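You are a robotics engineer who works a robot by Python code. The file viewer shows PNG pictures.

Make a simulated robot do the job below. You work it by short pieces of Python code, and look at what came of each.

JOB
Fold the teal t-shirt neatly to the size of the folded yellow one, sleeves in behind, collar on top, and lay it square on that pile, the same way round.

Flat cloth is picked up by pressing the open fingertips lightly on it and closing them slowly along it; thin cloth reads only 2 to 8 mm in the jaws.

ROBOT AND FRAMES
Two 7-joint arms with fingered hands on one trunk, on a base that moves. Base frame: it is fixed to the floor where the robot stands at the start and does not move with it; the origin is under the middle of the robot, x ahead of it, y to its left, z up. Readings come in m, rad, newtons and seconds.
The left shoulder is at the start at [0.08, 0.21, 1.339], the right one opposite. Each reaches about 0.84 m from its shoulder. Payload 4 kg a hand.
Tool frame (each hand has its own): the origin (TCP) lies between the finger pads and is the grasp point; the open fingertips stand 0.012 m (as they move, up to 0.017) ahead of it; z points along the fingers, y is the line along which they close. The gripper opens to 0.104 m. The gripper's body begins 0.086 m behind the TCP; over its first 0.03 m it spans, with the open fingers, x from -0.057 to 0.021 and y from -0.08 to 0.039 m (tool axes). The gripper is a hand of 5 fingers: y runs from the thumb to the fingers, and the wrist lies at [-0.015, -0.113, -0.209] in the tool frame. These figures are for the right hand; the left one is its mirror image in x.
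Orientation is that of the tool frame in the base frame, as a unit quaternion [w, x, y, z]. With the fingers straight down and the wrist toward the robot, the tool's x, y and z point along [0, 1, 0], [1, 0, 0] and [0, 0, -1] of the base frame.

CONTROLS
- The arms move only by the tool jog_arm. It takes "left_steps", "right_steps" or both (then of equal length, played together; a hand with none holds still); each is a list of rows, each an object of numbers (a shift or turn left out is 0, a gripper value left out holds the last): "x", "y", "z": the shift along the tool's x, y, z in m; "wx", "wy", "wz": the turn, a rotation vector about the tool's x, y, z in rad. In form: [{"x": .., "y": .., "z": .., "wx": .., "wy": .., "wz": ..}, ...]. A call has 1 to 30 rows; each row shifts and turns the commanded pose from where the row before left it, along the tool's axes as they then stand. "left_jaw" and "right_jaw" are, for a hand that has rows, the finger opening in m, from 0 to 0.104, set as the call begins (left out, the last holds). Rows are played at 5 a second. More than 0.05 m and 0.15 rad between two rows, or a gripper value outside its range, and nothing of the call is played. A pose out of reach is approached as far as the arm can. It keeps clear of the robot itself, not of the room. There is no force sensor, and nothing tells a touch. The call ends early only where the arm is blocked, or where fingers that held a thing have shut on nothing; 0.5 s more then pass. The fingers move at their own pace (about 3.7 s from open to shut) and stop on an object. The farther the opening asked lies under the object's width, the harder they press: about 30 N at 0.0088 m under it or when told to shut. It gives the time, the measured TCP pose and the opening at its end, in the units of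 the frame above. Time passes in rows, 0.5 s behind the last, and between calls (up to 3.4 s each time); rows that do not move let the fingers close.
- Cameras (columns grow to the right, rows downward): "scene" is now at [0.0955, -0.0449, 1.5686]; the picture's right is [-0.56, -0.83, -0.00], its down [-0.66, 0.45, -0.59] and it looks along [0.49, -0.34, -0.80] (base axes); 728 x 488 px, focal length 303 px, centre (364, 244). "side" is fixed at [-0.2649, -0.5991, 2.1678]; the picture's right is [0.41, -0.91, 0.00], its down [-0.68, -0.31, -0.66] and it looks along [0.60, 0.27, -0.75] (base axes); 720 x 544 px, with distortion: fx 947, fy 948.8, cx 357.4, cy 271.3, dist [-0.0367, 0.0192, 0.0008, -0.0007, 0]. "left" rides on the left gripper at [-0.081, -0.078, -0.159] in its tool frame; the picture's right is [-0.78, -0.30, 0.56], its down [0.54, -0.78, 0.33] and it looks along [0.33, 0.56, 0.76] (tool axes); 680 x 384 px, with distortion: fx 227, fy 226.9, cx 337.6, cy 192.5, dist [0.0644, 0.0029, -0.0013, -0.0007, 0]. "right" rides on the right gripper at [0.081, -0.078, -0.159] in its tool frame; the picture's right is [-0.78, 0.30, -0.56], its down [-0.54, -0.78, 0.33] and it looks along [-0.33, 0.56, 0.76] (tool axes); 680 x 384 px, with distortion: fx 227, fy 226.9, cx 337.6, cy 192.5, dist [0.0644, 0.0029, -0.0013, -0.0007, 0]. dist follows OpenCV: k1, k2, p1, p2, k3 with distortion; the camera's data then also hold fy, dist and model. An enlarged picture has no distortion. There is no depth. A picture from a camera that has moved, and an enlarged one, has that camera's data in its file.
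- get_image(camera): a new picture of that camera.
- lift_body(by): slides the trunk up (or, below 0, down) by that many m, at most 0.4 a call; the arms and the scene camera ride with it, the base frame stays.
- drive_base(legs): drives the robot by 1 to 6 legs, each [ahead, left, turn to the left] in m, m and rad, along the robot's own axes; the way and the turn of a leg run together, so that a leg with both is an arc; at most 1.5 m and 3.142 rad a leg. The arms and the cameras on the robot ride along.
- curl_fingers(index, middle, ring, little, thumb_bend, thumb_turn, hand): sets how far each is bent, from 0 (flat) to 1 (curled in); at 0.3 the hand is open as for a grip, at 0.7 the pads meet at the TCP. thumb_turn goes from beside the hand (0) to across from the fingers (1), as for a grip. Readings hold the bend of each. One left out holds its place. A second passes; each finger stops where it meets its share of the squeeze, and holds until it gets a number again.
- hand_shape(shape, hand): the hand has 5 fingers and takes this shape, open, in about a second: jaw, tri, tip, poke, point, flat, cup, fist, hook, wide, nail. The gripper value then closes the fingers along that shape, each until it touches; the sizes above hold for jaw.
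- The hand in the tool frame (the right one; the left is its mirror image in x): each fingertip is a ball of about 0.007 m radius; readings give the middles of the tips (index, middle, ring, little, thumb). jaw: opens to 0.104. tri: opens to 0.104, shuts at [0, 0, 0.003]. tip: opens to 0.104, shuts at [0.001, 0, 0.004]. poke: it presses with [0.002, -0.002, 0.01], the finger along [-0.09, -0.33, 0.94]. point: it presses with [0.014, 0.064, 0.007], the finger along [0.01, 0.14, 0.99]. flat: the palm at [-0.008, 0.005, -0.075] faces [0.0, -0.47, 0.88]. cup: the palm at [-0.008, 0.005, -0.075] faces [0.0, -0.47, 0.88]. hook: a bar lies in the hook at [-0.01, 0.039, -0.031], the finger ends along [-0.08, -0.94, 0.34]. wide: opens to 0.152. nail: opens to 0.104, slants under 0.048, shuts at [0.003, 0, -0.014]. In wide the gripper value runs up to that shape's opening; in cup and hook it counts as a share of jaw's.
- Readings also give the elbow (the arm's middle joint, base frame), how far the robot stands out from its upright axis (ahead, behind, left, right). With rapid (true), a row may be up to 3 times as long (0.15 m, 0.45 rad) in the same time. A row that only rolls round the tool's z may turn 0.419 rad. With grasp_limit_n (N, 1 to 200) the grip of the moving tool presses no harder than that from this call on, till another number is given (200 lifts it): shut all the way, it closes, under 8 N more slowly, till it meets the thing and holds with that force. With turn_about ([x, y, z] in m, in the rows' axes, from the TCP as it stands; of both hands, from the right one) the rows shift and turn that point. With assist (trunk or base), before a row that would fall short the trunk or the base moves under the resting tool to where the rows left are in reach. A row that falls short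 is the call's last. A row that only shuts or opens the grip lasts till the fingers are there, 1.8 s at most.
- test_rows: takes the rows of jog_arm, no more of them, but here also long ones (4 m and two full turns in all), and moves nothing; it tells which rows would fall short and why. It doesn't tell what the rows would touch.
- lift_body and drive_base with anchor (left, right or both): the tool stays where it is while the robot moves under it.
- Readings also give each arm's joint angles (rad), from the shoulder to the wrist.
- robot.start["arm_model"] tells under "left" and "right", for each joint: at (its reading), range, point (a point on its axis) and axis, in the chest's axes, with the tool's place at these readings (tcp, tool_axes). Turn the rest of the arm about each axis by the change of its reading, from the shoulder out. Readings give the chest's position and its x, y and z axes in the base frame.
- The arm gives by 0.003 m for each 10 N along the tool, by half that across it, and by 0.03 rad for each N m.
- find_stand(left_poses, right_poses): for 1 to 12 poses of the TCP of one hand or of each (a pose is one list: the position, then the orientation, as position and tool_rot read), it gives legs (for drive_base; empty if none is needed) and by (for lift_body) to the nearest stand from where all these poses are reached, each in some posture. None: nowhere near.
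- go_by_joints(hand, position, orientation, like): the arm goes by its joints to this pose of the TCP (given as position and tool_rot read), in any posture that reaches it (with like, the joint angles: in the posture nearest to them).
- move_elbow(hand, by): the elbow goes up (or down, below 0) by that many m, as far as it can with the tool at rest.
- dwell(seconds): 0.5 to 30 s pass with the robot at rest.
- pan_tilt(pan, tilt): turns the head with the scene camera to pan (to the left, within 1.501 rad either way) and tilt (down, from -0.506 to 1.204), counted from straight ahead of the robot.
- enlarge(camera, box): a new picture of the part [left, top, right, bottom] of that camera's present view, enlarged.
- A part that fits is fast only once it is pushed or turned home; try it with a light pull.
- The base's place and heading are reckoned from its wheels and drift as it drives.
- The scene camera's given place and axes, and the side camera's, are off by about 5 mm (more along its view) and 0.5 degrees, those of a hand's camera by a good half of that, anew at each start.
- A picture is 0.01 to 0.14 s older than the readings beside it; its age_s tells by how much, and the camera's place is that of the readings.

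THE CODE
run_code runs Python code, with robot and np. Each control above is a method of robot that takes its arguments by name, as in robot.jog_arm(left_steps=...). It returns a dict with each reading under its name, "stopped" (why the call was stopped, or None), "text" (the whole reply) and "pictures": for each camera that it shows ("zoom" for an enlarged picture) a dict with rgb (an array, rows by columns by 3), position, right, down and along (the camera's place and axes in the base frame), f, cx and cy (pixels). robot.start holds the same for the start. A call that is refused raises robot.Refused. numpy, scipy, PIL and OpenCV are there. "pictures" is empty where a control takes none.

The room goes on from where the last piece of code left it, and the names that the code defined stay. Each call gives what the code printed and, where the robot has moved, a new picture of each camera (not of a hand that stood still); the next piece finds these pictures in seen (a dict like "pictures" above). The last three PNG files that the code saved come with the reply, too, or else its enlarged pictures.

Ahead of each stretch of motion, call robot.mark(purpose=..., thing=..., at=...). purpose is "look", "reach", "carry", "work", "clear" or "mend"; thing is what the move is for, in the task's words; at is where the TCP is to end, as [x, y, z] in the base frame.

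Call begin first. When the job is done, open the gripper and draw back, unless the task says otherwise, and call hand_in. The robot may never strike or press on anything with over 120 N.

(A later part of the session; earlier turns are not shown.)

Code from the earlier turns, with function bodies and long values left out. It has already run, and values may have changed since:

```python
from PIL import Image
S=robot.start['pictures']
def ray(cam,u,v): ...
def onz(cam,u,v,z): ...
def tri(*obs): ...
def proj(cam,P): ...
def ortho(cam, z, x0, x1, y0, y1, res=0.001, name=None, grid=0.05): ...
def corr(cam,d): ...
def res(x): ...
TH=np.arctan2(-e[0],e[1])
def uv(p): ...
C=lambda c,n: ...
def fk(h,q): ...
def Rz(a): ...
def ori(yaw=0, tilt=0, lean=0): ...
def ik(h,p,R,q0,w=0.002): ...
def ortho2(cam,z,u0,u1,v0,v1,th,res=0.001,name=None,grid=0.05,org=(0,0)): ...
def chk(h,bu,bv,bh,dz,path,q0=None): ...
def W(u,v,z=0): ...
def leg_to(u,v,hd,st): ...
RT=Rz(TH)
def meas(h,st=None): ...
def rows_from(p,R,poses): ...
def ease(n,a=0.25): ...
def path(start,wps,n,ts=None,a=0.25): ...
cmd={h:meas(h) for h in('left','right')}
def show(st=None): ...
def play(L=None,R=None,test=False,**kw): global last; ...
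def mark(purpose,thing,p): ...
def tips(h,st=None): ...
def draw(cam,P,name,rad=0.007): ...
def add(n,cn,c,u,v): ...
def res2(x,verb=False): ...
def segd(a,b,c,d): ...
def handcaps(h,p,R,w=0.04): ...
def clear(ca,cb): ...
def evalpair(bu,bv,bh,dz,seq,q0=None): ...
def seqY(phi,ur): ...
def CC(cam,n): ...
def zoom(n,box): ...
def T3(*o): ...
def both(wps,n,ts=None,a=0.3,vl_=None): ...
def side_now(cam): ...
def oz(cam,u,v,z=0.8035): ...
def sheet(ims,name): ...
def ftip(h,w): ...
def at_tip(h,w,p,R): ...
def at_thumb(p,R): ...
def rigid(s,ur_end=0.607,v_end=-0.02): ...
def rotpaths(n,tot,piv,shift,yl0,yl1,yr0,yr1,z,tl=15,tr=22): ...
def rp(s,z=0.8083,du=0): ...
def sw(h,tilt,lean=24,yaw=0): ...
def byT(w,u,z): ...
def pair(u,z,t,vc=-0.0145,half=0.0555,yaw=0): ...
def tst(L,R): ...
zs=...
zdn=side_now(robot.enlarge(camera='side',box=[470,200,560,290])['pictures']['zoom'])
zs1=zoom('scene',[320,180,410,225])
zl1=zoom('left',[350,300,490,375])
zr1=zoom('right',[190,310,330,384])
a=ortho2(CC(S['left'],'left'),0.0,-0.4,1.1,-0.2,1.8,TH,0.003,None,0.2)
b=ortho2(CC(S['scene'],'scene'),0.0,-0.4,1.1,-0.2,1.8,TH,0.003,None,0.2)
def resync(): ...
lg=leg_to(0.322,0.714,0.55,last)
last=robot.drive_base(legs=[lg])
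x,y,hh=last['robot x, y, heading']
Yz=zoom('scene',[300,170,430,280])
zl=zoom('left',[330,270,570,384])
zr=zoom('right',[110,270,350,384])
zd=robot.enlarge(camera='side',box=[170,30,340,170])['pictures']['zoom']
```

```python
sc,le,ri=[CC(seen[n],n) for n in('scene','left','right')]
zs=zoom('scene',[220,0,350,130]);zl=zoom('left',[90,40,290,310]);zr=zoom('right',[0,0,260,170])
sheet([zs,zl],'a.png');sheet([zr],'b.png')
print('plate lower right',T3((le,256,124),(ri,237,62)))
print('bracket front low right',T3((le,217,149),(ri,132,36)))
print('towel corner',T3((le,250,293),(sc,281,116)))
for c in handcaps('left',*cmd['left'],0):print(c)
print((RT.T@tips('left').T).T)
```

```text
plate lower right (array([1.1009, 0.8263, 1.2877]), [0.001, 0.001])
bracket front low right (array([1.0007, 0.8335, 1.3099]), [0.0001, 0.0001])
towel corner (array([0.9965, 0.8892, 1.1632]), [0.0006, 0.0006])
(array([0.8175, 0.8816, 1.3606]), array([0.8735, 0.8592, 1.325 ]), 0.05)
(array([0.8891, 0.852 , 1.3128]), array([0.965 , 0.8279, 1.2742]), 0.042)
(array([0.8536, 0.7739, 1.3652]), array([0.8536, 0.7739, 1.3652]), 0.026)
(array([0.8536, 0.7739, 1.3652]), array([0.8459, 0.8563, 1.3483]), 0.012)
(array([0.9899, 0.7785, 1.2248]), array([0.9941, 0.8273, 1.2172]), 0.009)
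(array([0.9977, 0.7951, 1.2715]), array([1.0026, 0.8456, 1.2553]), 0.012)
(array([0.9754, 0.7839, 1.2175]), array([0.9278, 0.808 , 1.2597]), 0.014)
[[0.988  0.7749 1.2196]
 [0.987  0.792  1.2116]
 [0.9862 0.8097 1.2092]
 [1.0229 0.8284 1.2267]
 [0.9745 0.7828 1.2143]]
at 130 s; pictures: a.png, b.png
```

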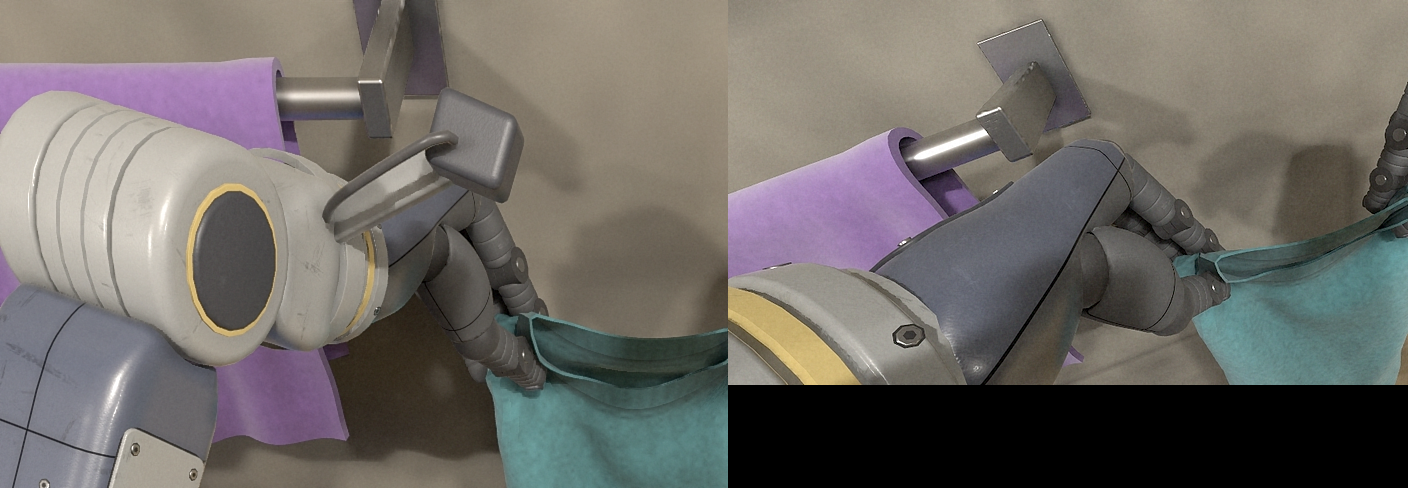

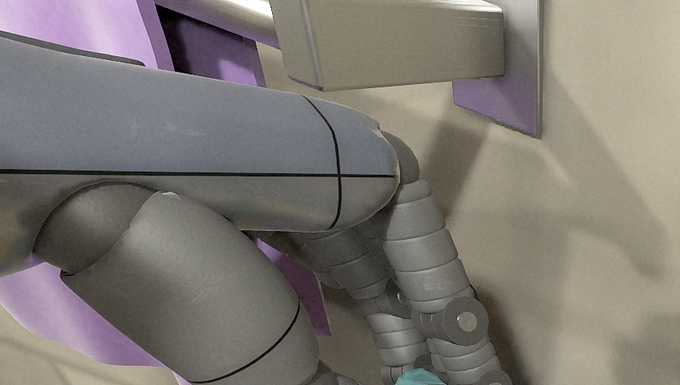

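```python
def pp(u,z,t,vc): return pair(u,z,t,vc,0.0565,1.0)
def run(wps,n,ts=None,a=0.25):
    w=[pp(*x) for x in wps]
    return path(cmd['left'],[x[0] for x in w],n,ts,a),path(cmd['right'],[x[1] for x in w],n,ts,a)
L1,R1=run([(0.988,1.198,25,0.727),(1.025,1.193,29,0.727),(1.030,1.182,29,0.727)],10,ts=[0.35,0.8,1])
keep=dict(cmd);cmd['left'],cmd['right']=L1[-1],R1[-1]
L2,R2=run([(0.997,1.175,28,0.728),(0.962,1.149,26,0.729),(0.92,1.106,24,0.730)],12)
cmd.update(keep)
print(tst(L1+L2,R1+R2))
mark('carry','teal t-shirt',L2[-1][0])
play(L1+L2,R1+R2)
Yz=zoom('scene',[300,120,430,280]);zl=zoom('left',[300,200,570,384]);zr=zoom('right',[110,200,380,384]);zd=robot.enlarge(camera='side',box=[170,0,340,170])['pictures']['zoom']
sheet([Yz,zd],'a.png');sheet([zl,zr],'b.png')
```

```text
['every row is in reach']
t 135.3 stopped None
left [0.9191 0.7834 1.1058] err mm [ 0.1 -3.1 -0.2] rot [-0.001  0.001  0.001] w 0.0 elb [0.5  0.97 1.06] q [0.354, 0.466, -0.625, 1.726, 0.297, -0.953, 0.435]
right [0.9205 0.6708 1.1059] err mm [-0.5 -2.7 -0.1] rot [ 0.006 -0.006 -0.003] w 0.0 elb [0.52 0.43 1.07] q [0.426, 0.52, -0.81, 1.717, 0.246, -0.92, 0.592]
at 135 s; pictures: scene, right, left, side, a.png, b.png
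```

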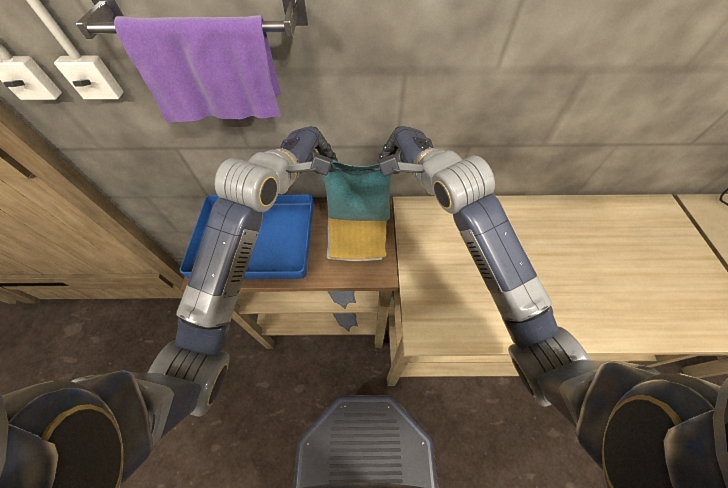

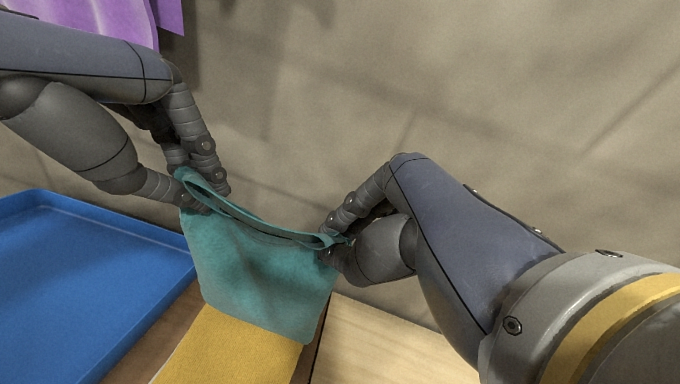

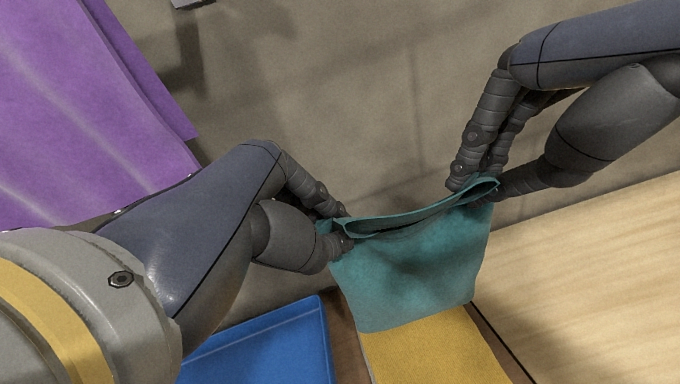

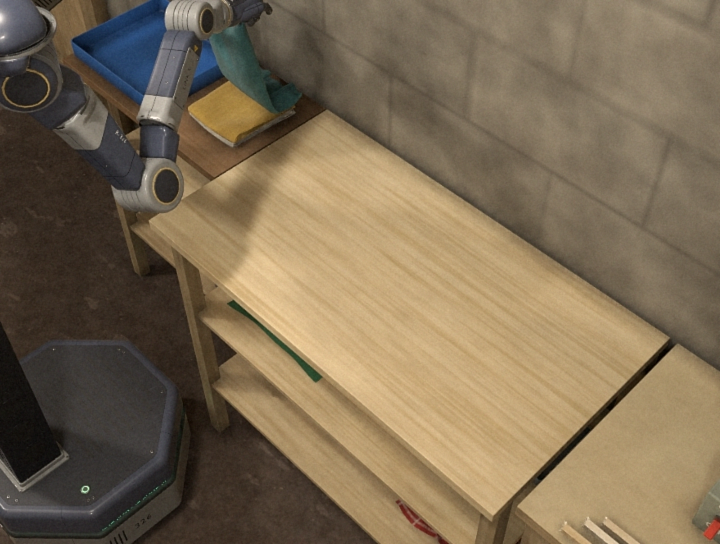

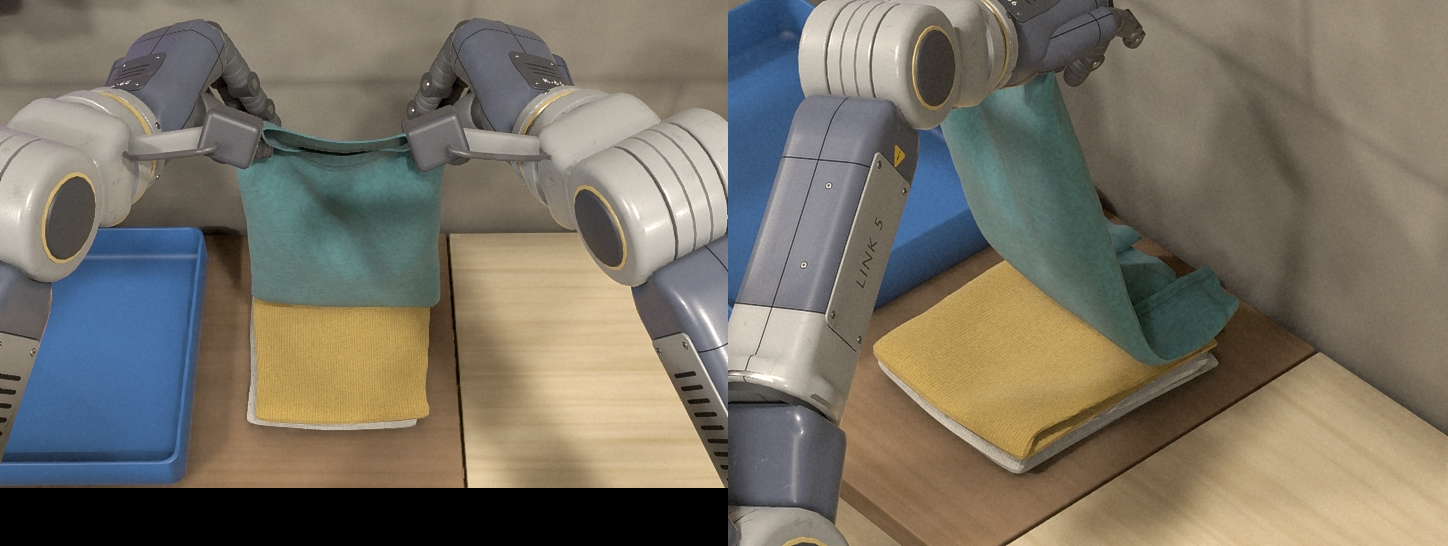

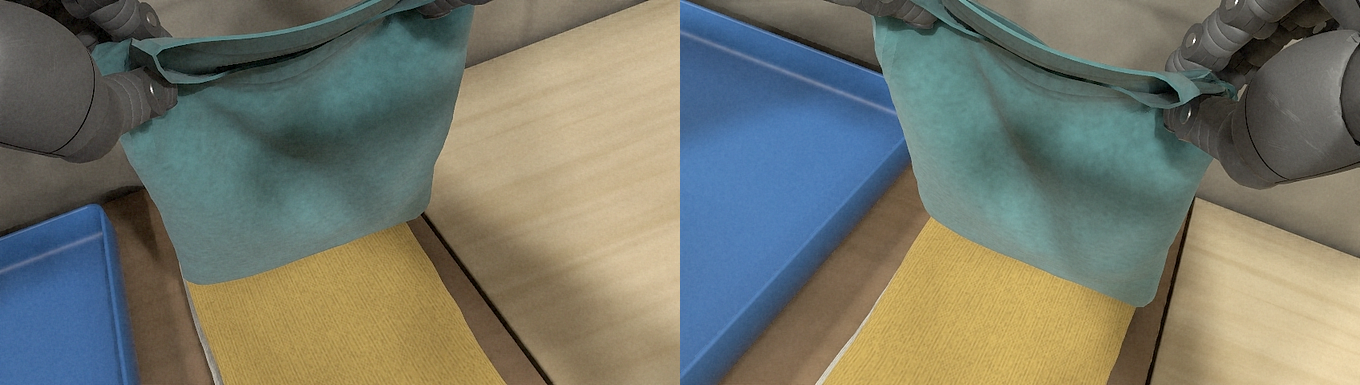

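```python
zdn=side_now(robot.enlarge(camera='side',box=[235,60,315,125])['pictures']['zoom'])
a=ortho2(zdn,0.84,0.84,1.10,0.59,0.85,TH,0.0005,None,0.02)
b=ortho2(Yz,0.835,0.84,1.10,0.59,0.85,TH,0.0005,None,0.02)
Image.fromarray(np.hstack([a,b])).save('y.png');sheet([zdn],'a.png')
print('bendL',T3((Yz,254,298),(zl,187,281),(zr,250,215)))
print('bendR',T3((Yz,438,305),(zl,428,212),(zr,468,306)))
```

```text
bendL (array([0.9633, 0.8169, 0.8539]), [0.0021, 0.0021, 0.0043])
bendR (array([0.9475, 0.6442, 0.8699]), [0.001, 0.0007, 0.0012])
at 135 s; pictures: y.png, a.png
```

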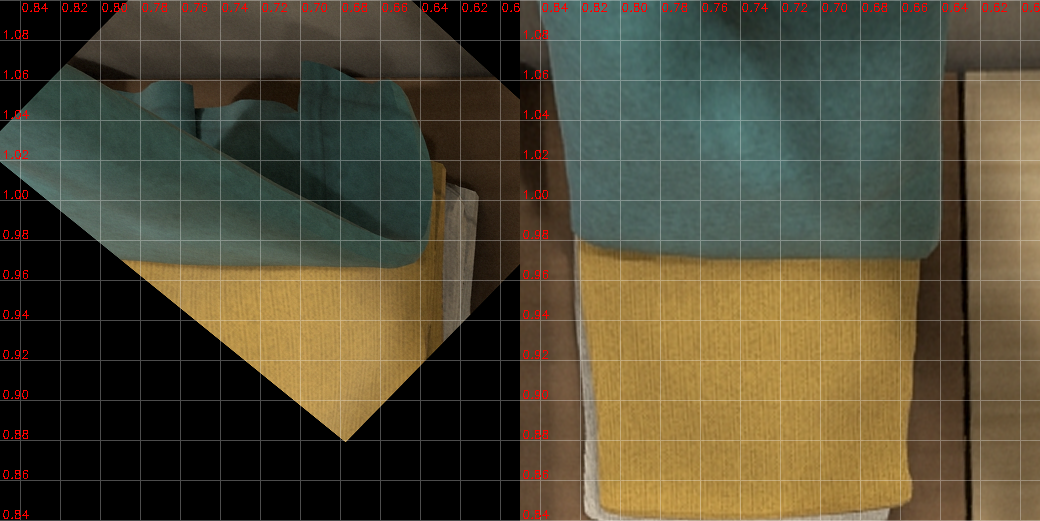

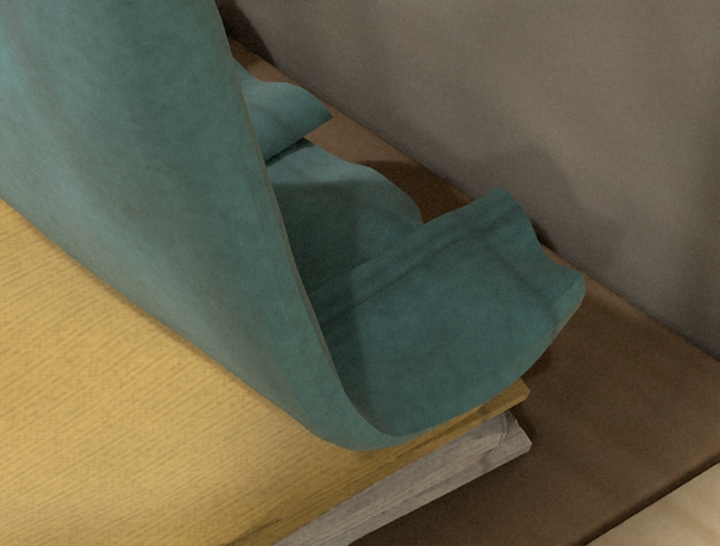

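```python
L,R=run([(0.885,1.102,24,0.734),(0.852,1.075,21,0.736),(0.83,1.04,16,0.737)],11)
print(tst(L,R))
mark('carry','teal t-shirt',L[-1][0])
play(L,R)
def views():
    global Yz,zdn,zl,zr
    Yz=zoom('scene',[300,170,430,290]);zdn=side_now(robot.enlarge(camera='side',box=[185,35,325,155])['pictures']['zoom'])
    zl=zoom('left',[280,170,600,384]);zr=zoom('right',[80,170,400,384])
    a=ortho2(zdn,0.84,0.80,1.10,0.59,0.87,TH,0.0005,None,0.02)
    b=ortho2(Yz,0.84,0.80,1.10,0.59,0.87,TH,0.0005,None,0.02)
    Image.fromarray(np.hstack([a,b])).save('y.png');sheet([Yz,zdn],'a.png');sheet([zl,zr],'b.png')
views()
```

```text
['every row is in reach']
t 138.1 stopped None
left [0.8289 0.7906 1.0396] err mm [-0.1 -2.9 -0.4] rot [ 0.    -0.004  0.004] w 0.0 elb [0.41 0.94 1.04] q [0.452, 0.119, -0.632, 1.922, 0.257, -1.019, 0.288]
right [0.8305 0.6777 1.0406] err mm [-0.5 -2.8  0.6] rot [ 0.004 -0.001 -0.001] w 0.0 elb [0.43 0.46 1.04] q [0.536, 0.183, -0.887, 1.897, 0.143, -0.998, 0.499]
at 138 s; pictures: scene, right, left, side, y.png, a.png, b.png
```

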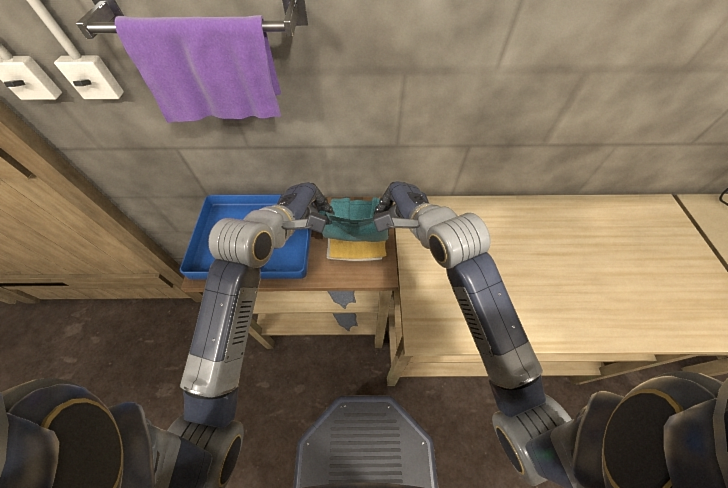

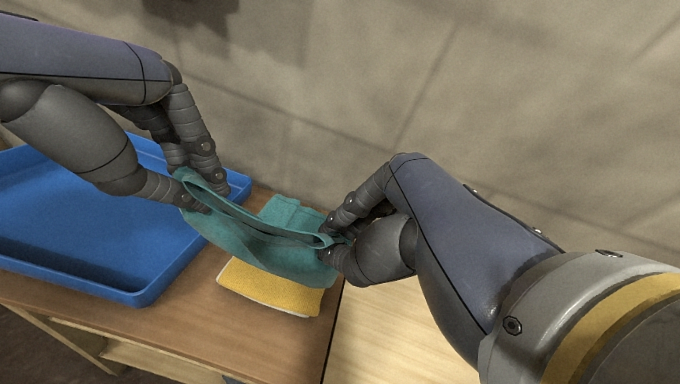

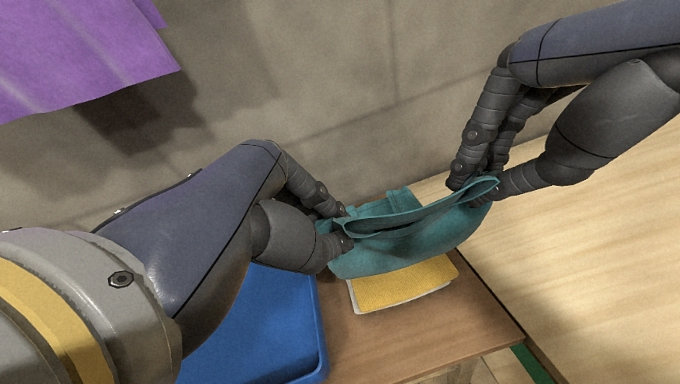

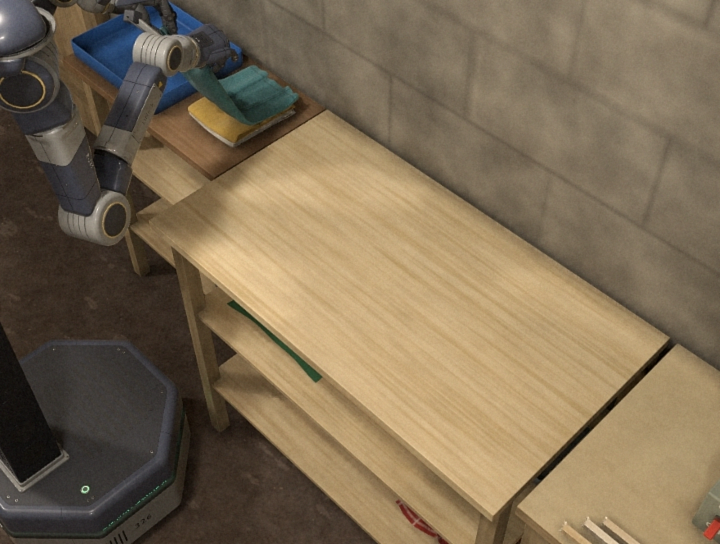

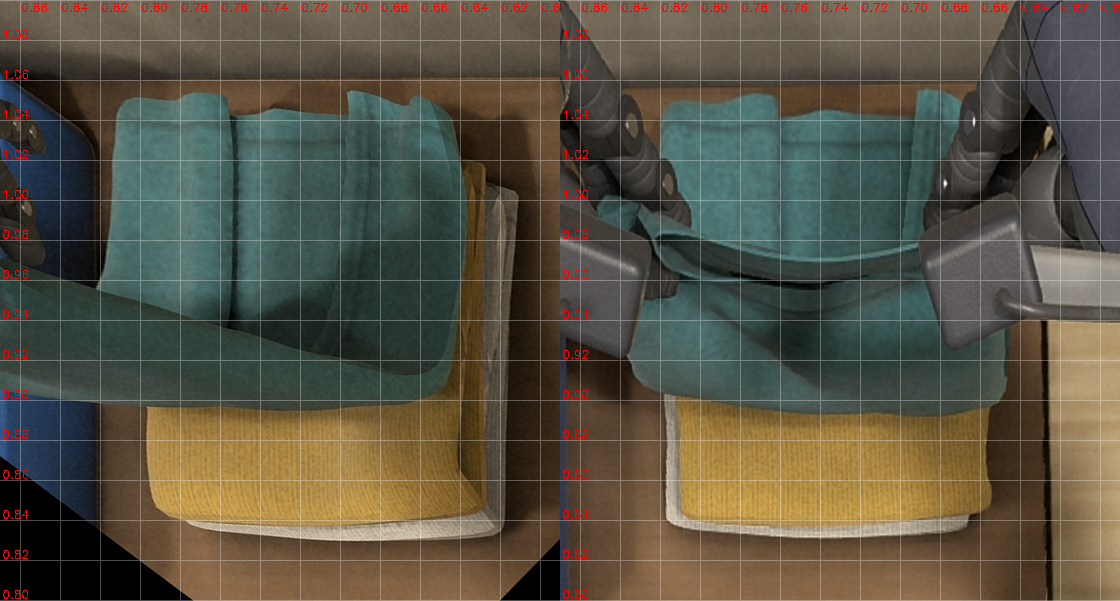

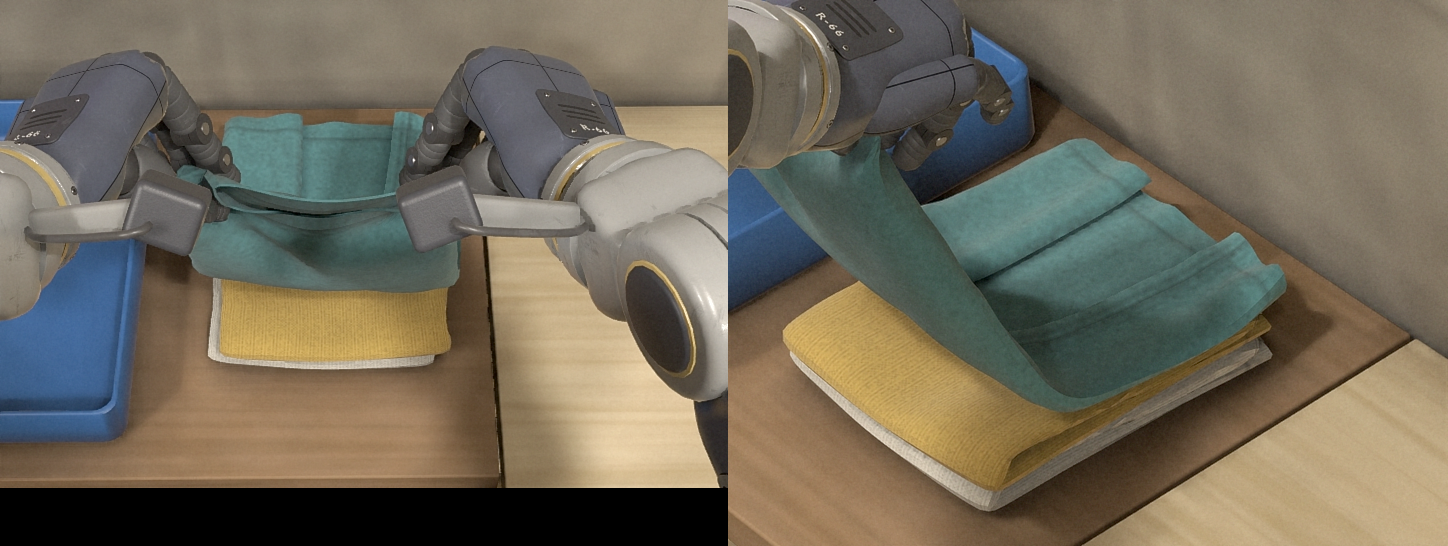

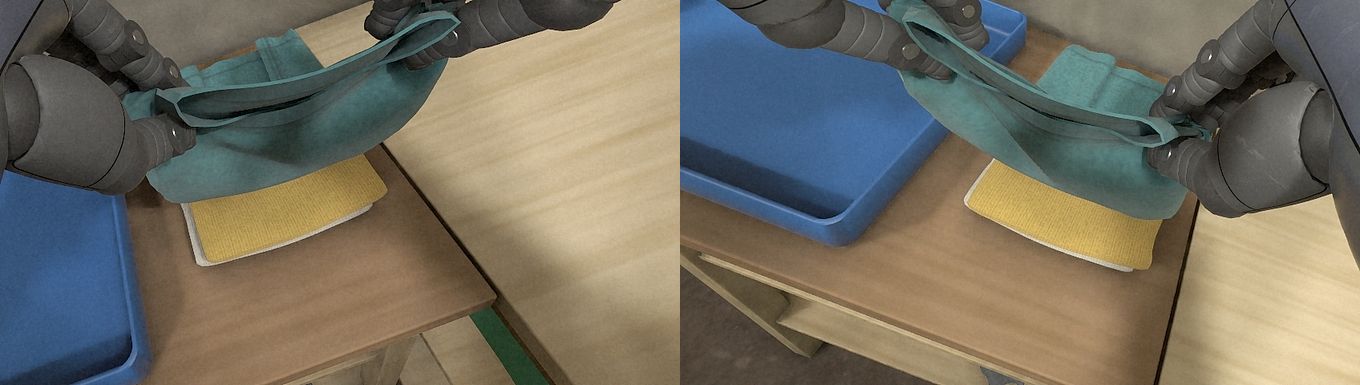

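```python
L,R=run([(0.797,1.04,18,0.737)],5,a=0.4)
mark('carry','teal t-shirt',L[-1][0])
play(L,R)
views()
```

```text
t 139.7 stopped None
left [0.7958 0.7905 1.0394] err mm [-0.3 -3.  -0.6] rot [-0.001  0.005  0.002] w 0.0 elb [0.36 0.91 1.04] q [0.473, -0.042, -0.614, 2.03, 0.236, -0.991, 0.188]
right [0.7971 0.6783 1.0407] err mm [-0.9 -2.2  0.7] rot [ 0.005  0.004 -0.   ] w 0.0 elb [0.38 0.49 1.04] q [0.574, -0.007, -0.878, 2.005, 0.086, -0.967, 0.375]
at 140 s; pictures: scene, right, left, side, y.png, a.png, b.png
```

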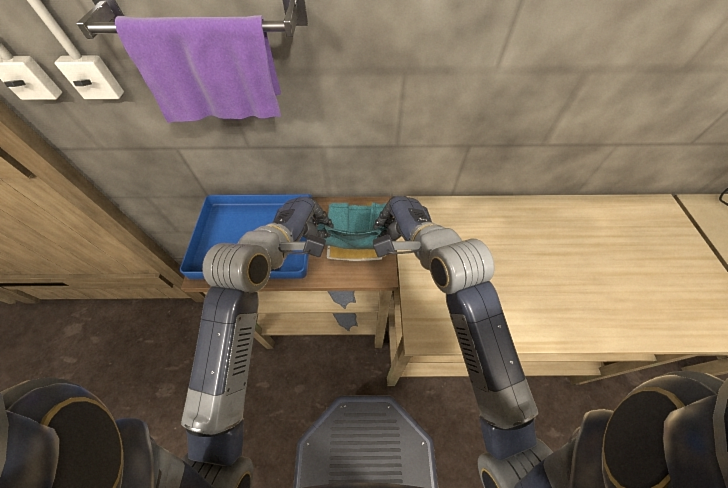

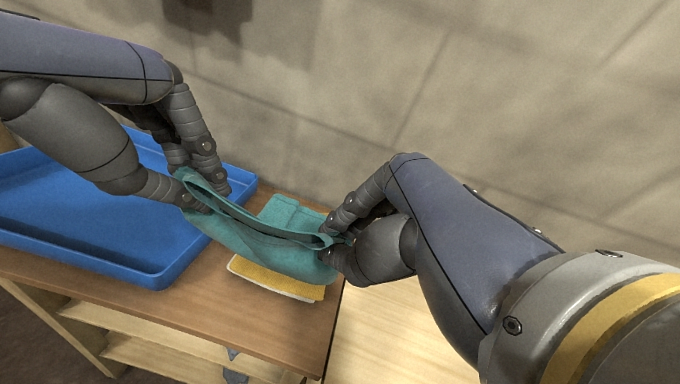

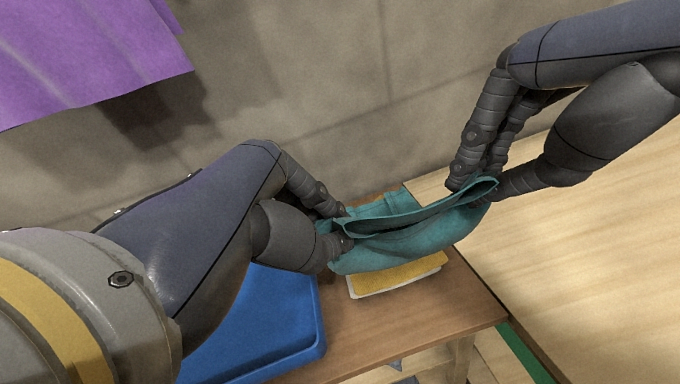

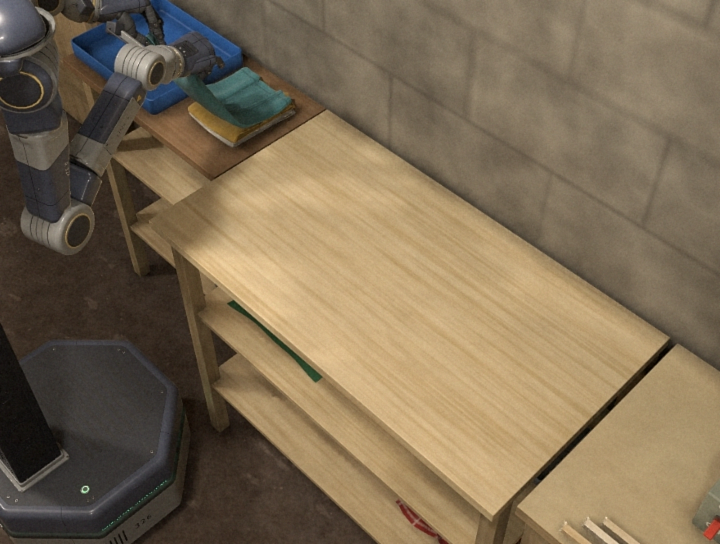

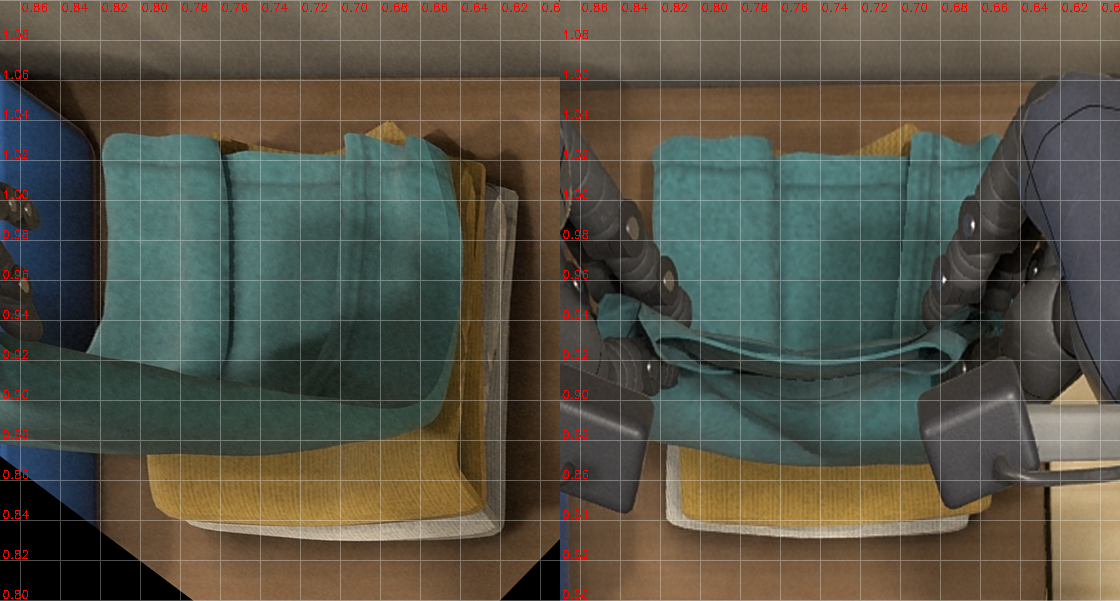

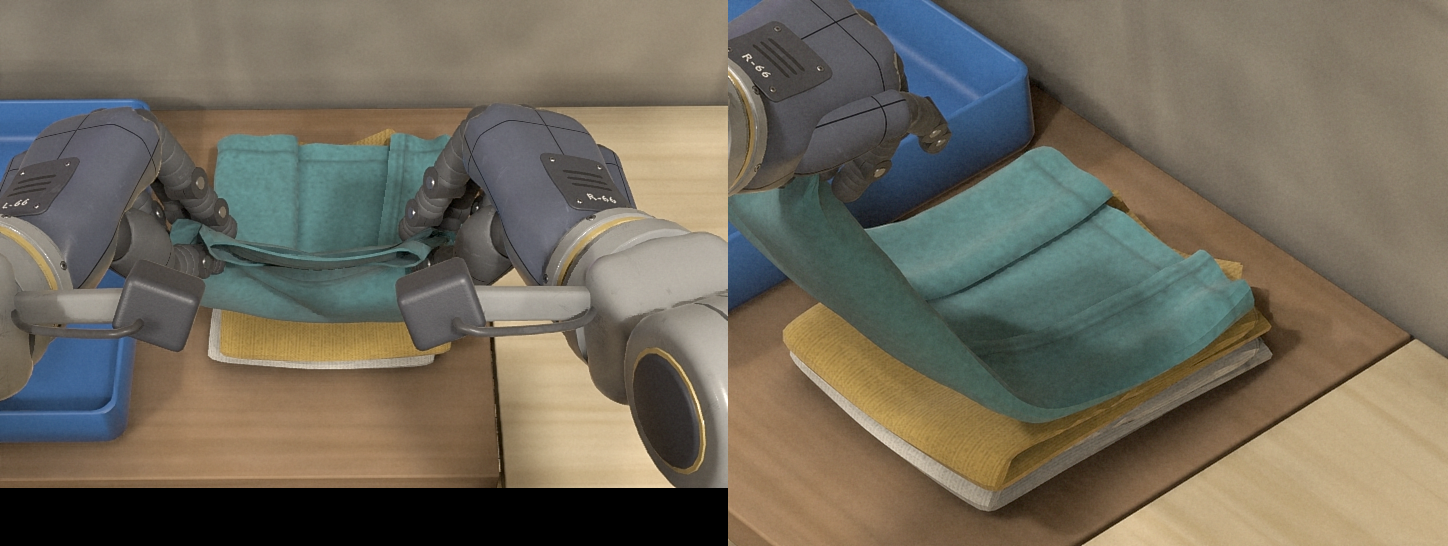

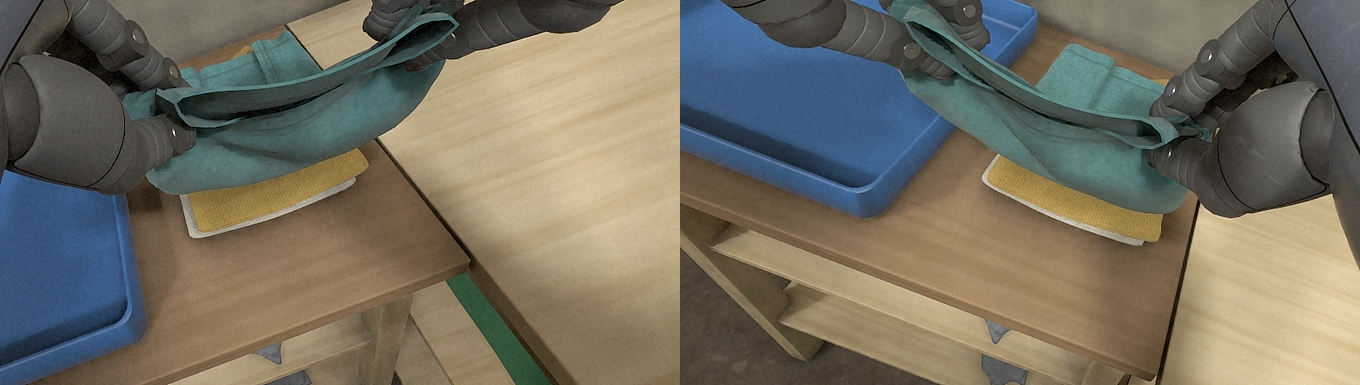

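```python
L,R=run([(0.832,1.018,12,0.737)],5,a=0.4)
mark('work','teal t-shirt',L[-1][0])
play(L,R)
last=robot.lift_body(by=-0.09,anchor='both');print(last['stopped'],last['chest position']);show()
resync()
L,R=run([(0.875,1.0,4,0.737),(0.925,0.958,-5,0.737),(0.965,0.912,-11,0.737)],14)
L2,R2=run([(0.875,1.0,4,0.737),(0.925,0.958,-5,0.737),(0.965,0.912,-11,0.737),(0.992,0.868,-16,0.737)],18)
t=tst(L2,R2);print(t)
if t[0].startswith('every'):
    mark('work','teal t-shirt',L[-1][0])
    play(L,R)
views()
```

```text
t 141.9 stopped None
left [0.8306 0.7912 1.0178] err mm [-0.4 -2.3 -0.2] rot [0.001 0.002 0.001] w 0.0 elb [0.41 0.94 1.04] q [0.44, 0.147, -0.623, 1.857, 0.278, -1.049, 0.305]
right [0.832  0.6781 1.0183] err mm [-1.  -2.4  0.3] rot [ 0.004 -0.001 -0.004] w 0.0 elb [0.44 0.46 1.04] q [0.518, 0.208, -0.873, 1.834, 0.175, -1.018, 0.517]
None [0.5592, 0.5396, 1.2491]
t 143.8 stopped None
left [0.8309 0.791  1.0182] err mm [-0.1 -2.5  0.2] rot [0.    0.002 0.004] w 0.0 elb [0.48 0.97 0.97] q [0.414, 0.389, -0.639, 1.991, 0.319, -1.344, 0.501]
right [0.8327 0.6784 1.0192] err mm [-0.3 -2.1  1.2] rot [ 0.005 -0.002 -0.004] w 0.0 elb [0.51 0.43 0.98] q [0.443, 0.475, -0.848, 1.967, 0.262, -1.312, 0.702]
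['every row is in reach']
t 147.2 stopped None
left [0.9648 0.7924 0.9122] err mm [ 0.8 -1.1  0.2] rot [-0.002 -0.002 -0.001] w 0.0 elb [0.6  0.97 1.04] q [0.18, 0.853, -0.525, 1.009, 0.607, -1.215, 0.428]
right [0.9661 0.6802 0.9117] err mm [ 0.1 -0.3 -0.3] rot [-0.001  0.     0.004] w 0.0 elb [0.62 0.45 1.05] q [0.173, 0.909, -0.703, 0.984, 0.677, -1.154, 0.557]
at 147 s; pictures: scene, right, left, side, y.png, a.png, b.png
```

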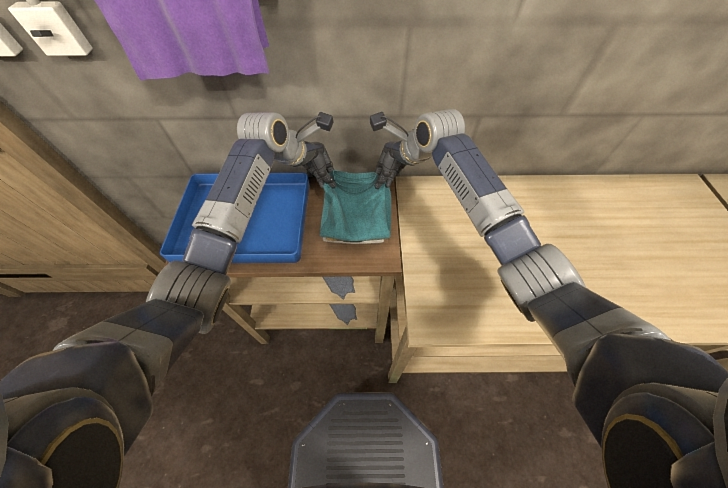

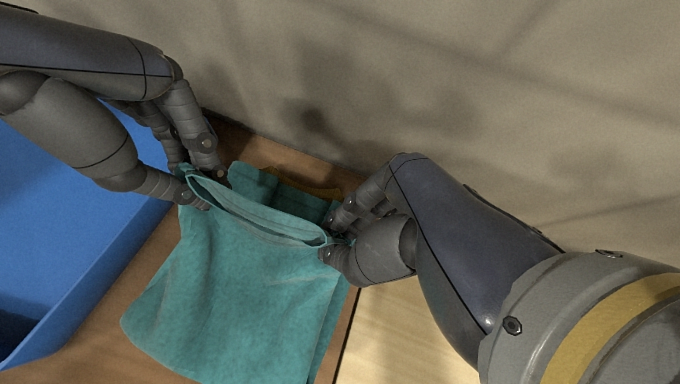

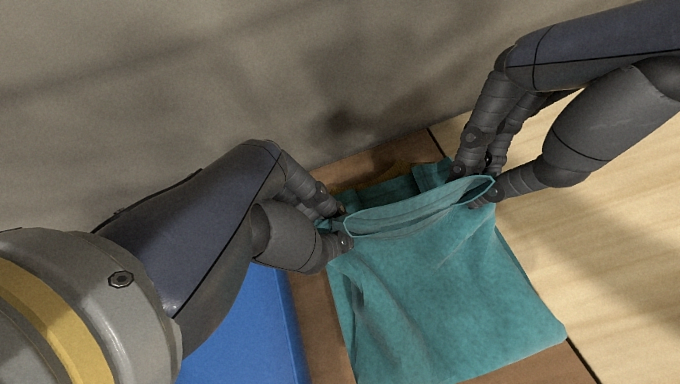

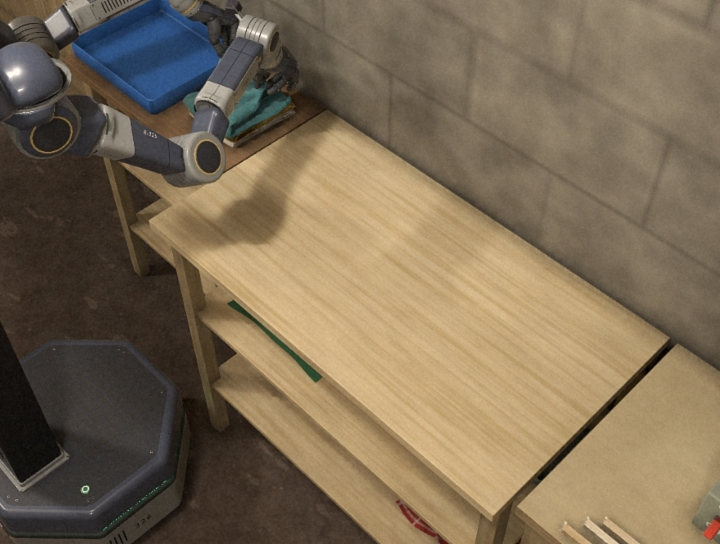

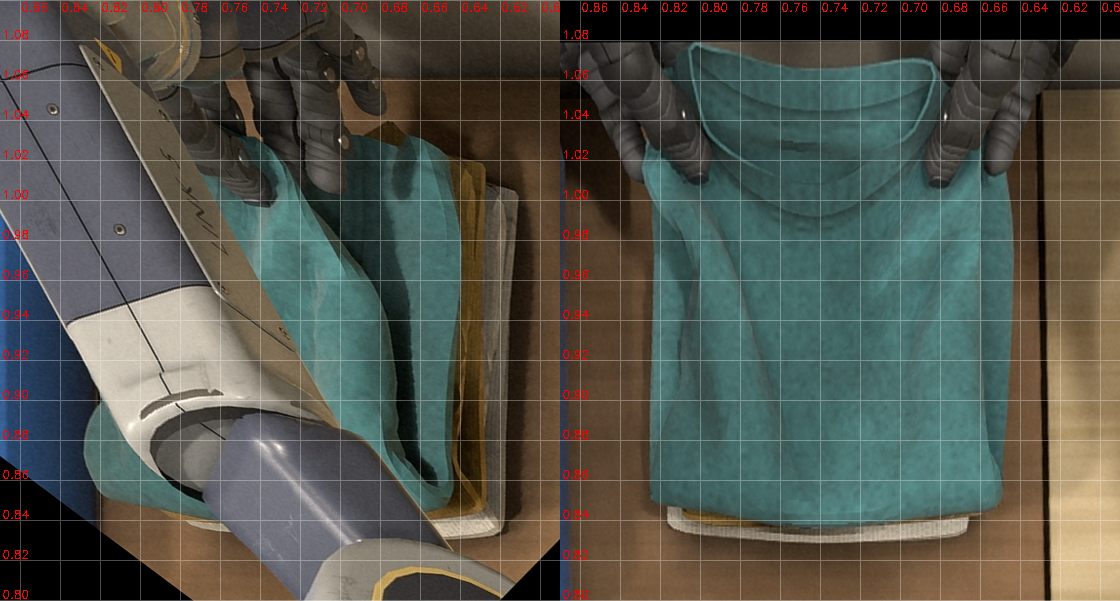

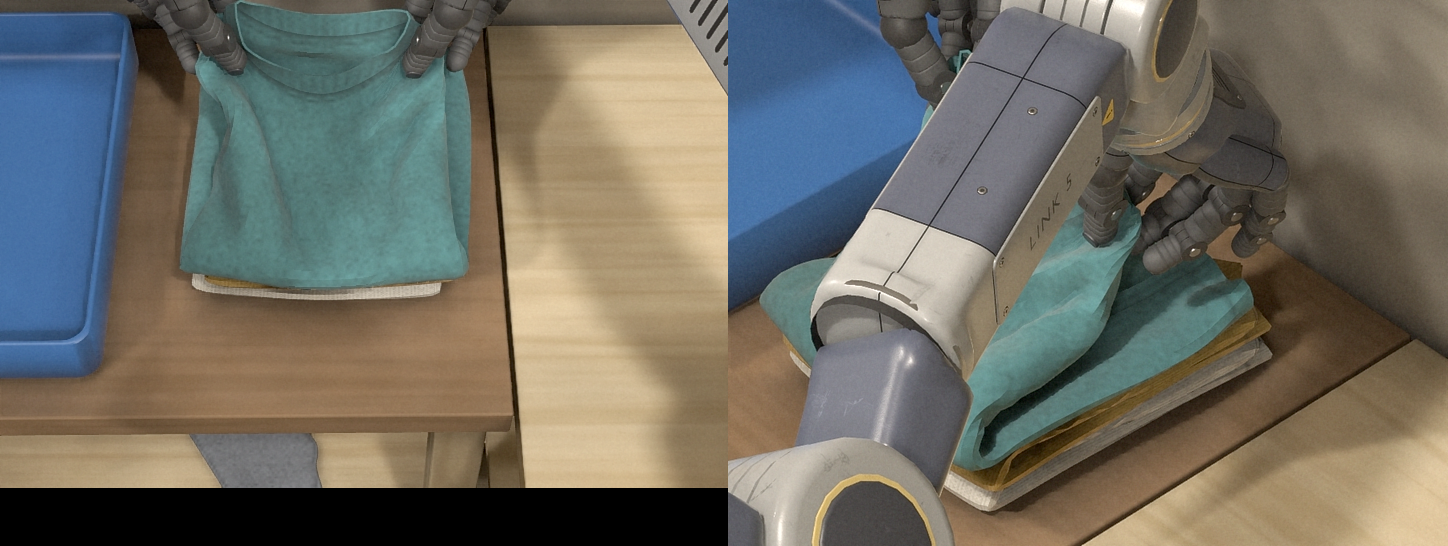

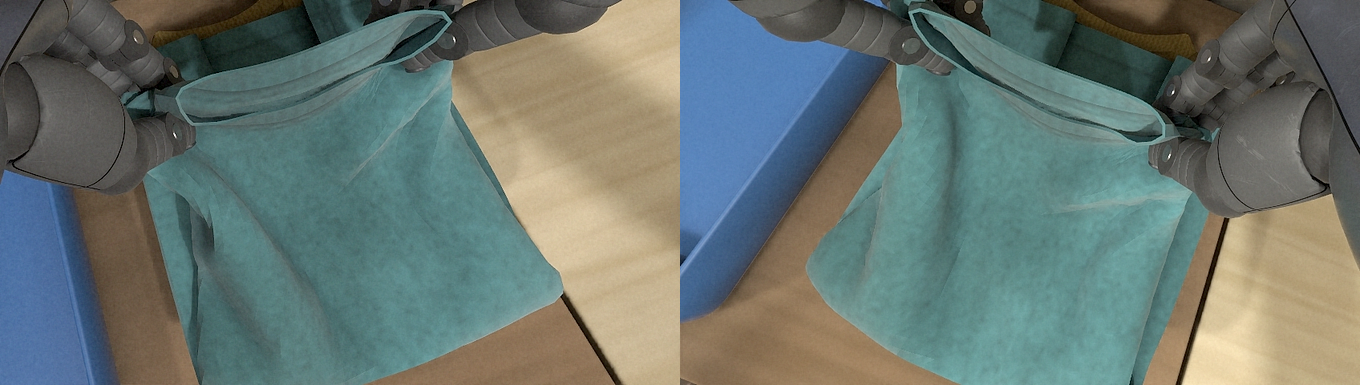

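```python
L,R=run([(0.982,0.888,-14,0.736),(0.992,0.869,-17,0.736)],7,a=0.35)
print(tst(L,R))
mark('work','teal t-shirt',L[-1][0])
play(L,R)
for h in cmd: print((RT.T@tips(h).T).T)
def views():
    global Yz,zdn,zl,zr
    Yz=zoom('scene',[295,150,425,265]);zdn=side_now(robot.enlarge(camera='side',box=[185,35,325,155])['pictures']['zoom'])
    zl=zoom('left',[270,110,630,384]);zr=zoom('right',[50,110,410,384])
    b=ortho2(Yz,0.85,0.80,1.10,0.59,0.87,TH,0.0005,None,0.02)
    Image.fromarray(b).save('y.png');sheet([Yz,zdn],'a.png');sheet([zl,zr],'b.png')
views()
```

```text
['every row is in reach']
t 149.2 stopped None
left [0.9913 0.7915 0.8692] err mm [ 0.2 -0.9  0.2] rot [ 0.    -0.001 -0.006] w 0.0 elb [0.64 0.95 1.07] q [0.072, 1.004, -0.485, 0.59, 0.688, -1.107, 0.309]
right [0.9931 0.6797 0.8684] err mm [ 0.1  0.2 -0.6] rot [ 0.002 -0.005  0.007] w 0.0 elb [0.65 0.48 1.08] q [0.04, 1.038, -0.642, 0.559, 0.791, -1.047, 0.396]
[[0.9952 0.7825 0.866 ]
 [0.9897 0.7996 0.86  ]
 [0.9876 0.8173 0.8585]
 [1.0276 0.8361 0.8516]
 [0.9811 0.7903 0.8694]]
[[0.9943 0.6879 0.8666]
 [0.9906 0.6715 0.86  ]
 [0.991  0.6551 0.8577]
 [1.0289 0.6369 0.8523]
 [0.9797 0.6803 0.8705]]
at 150 s; pictures: scene, right, left, side, y.png, a.png, b.png
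```

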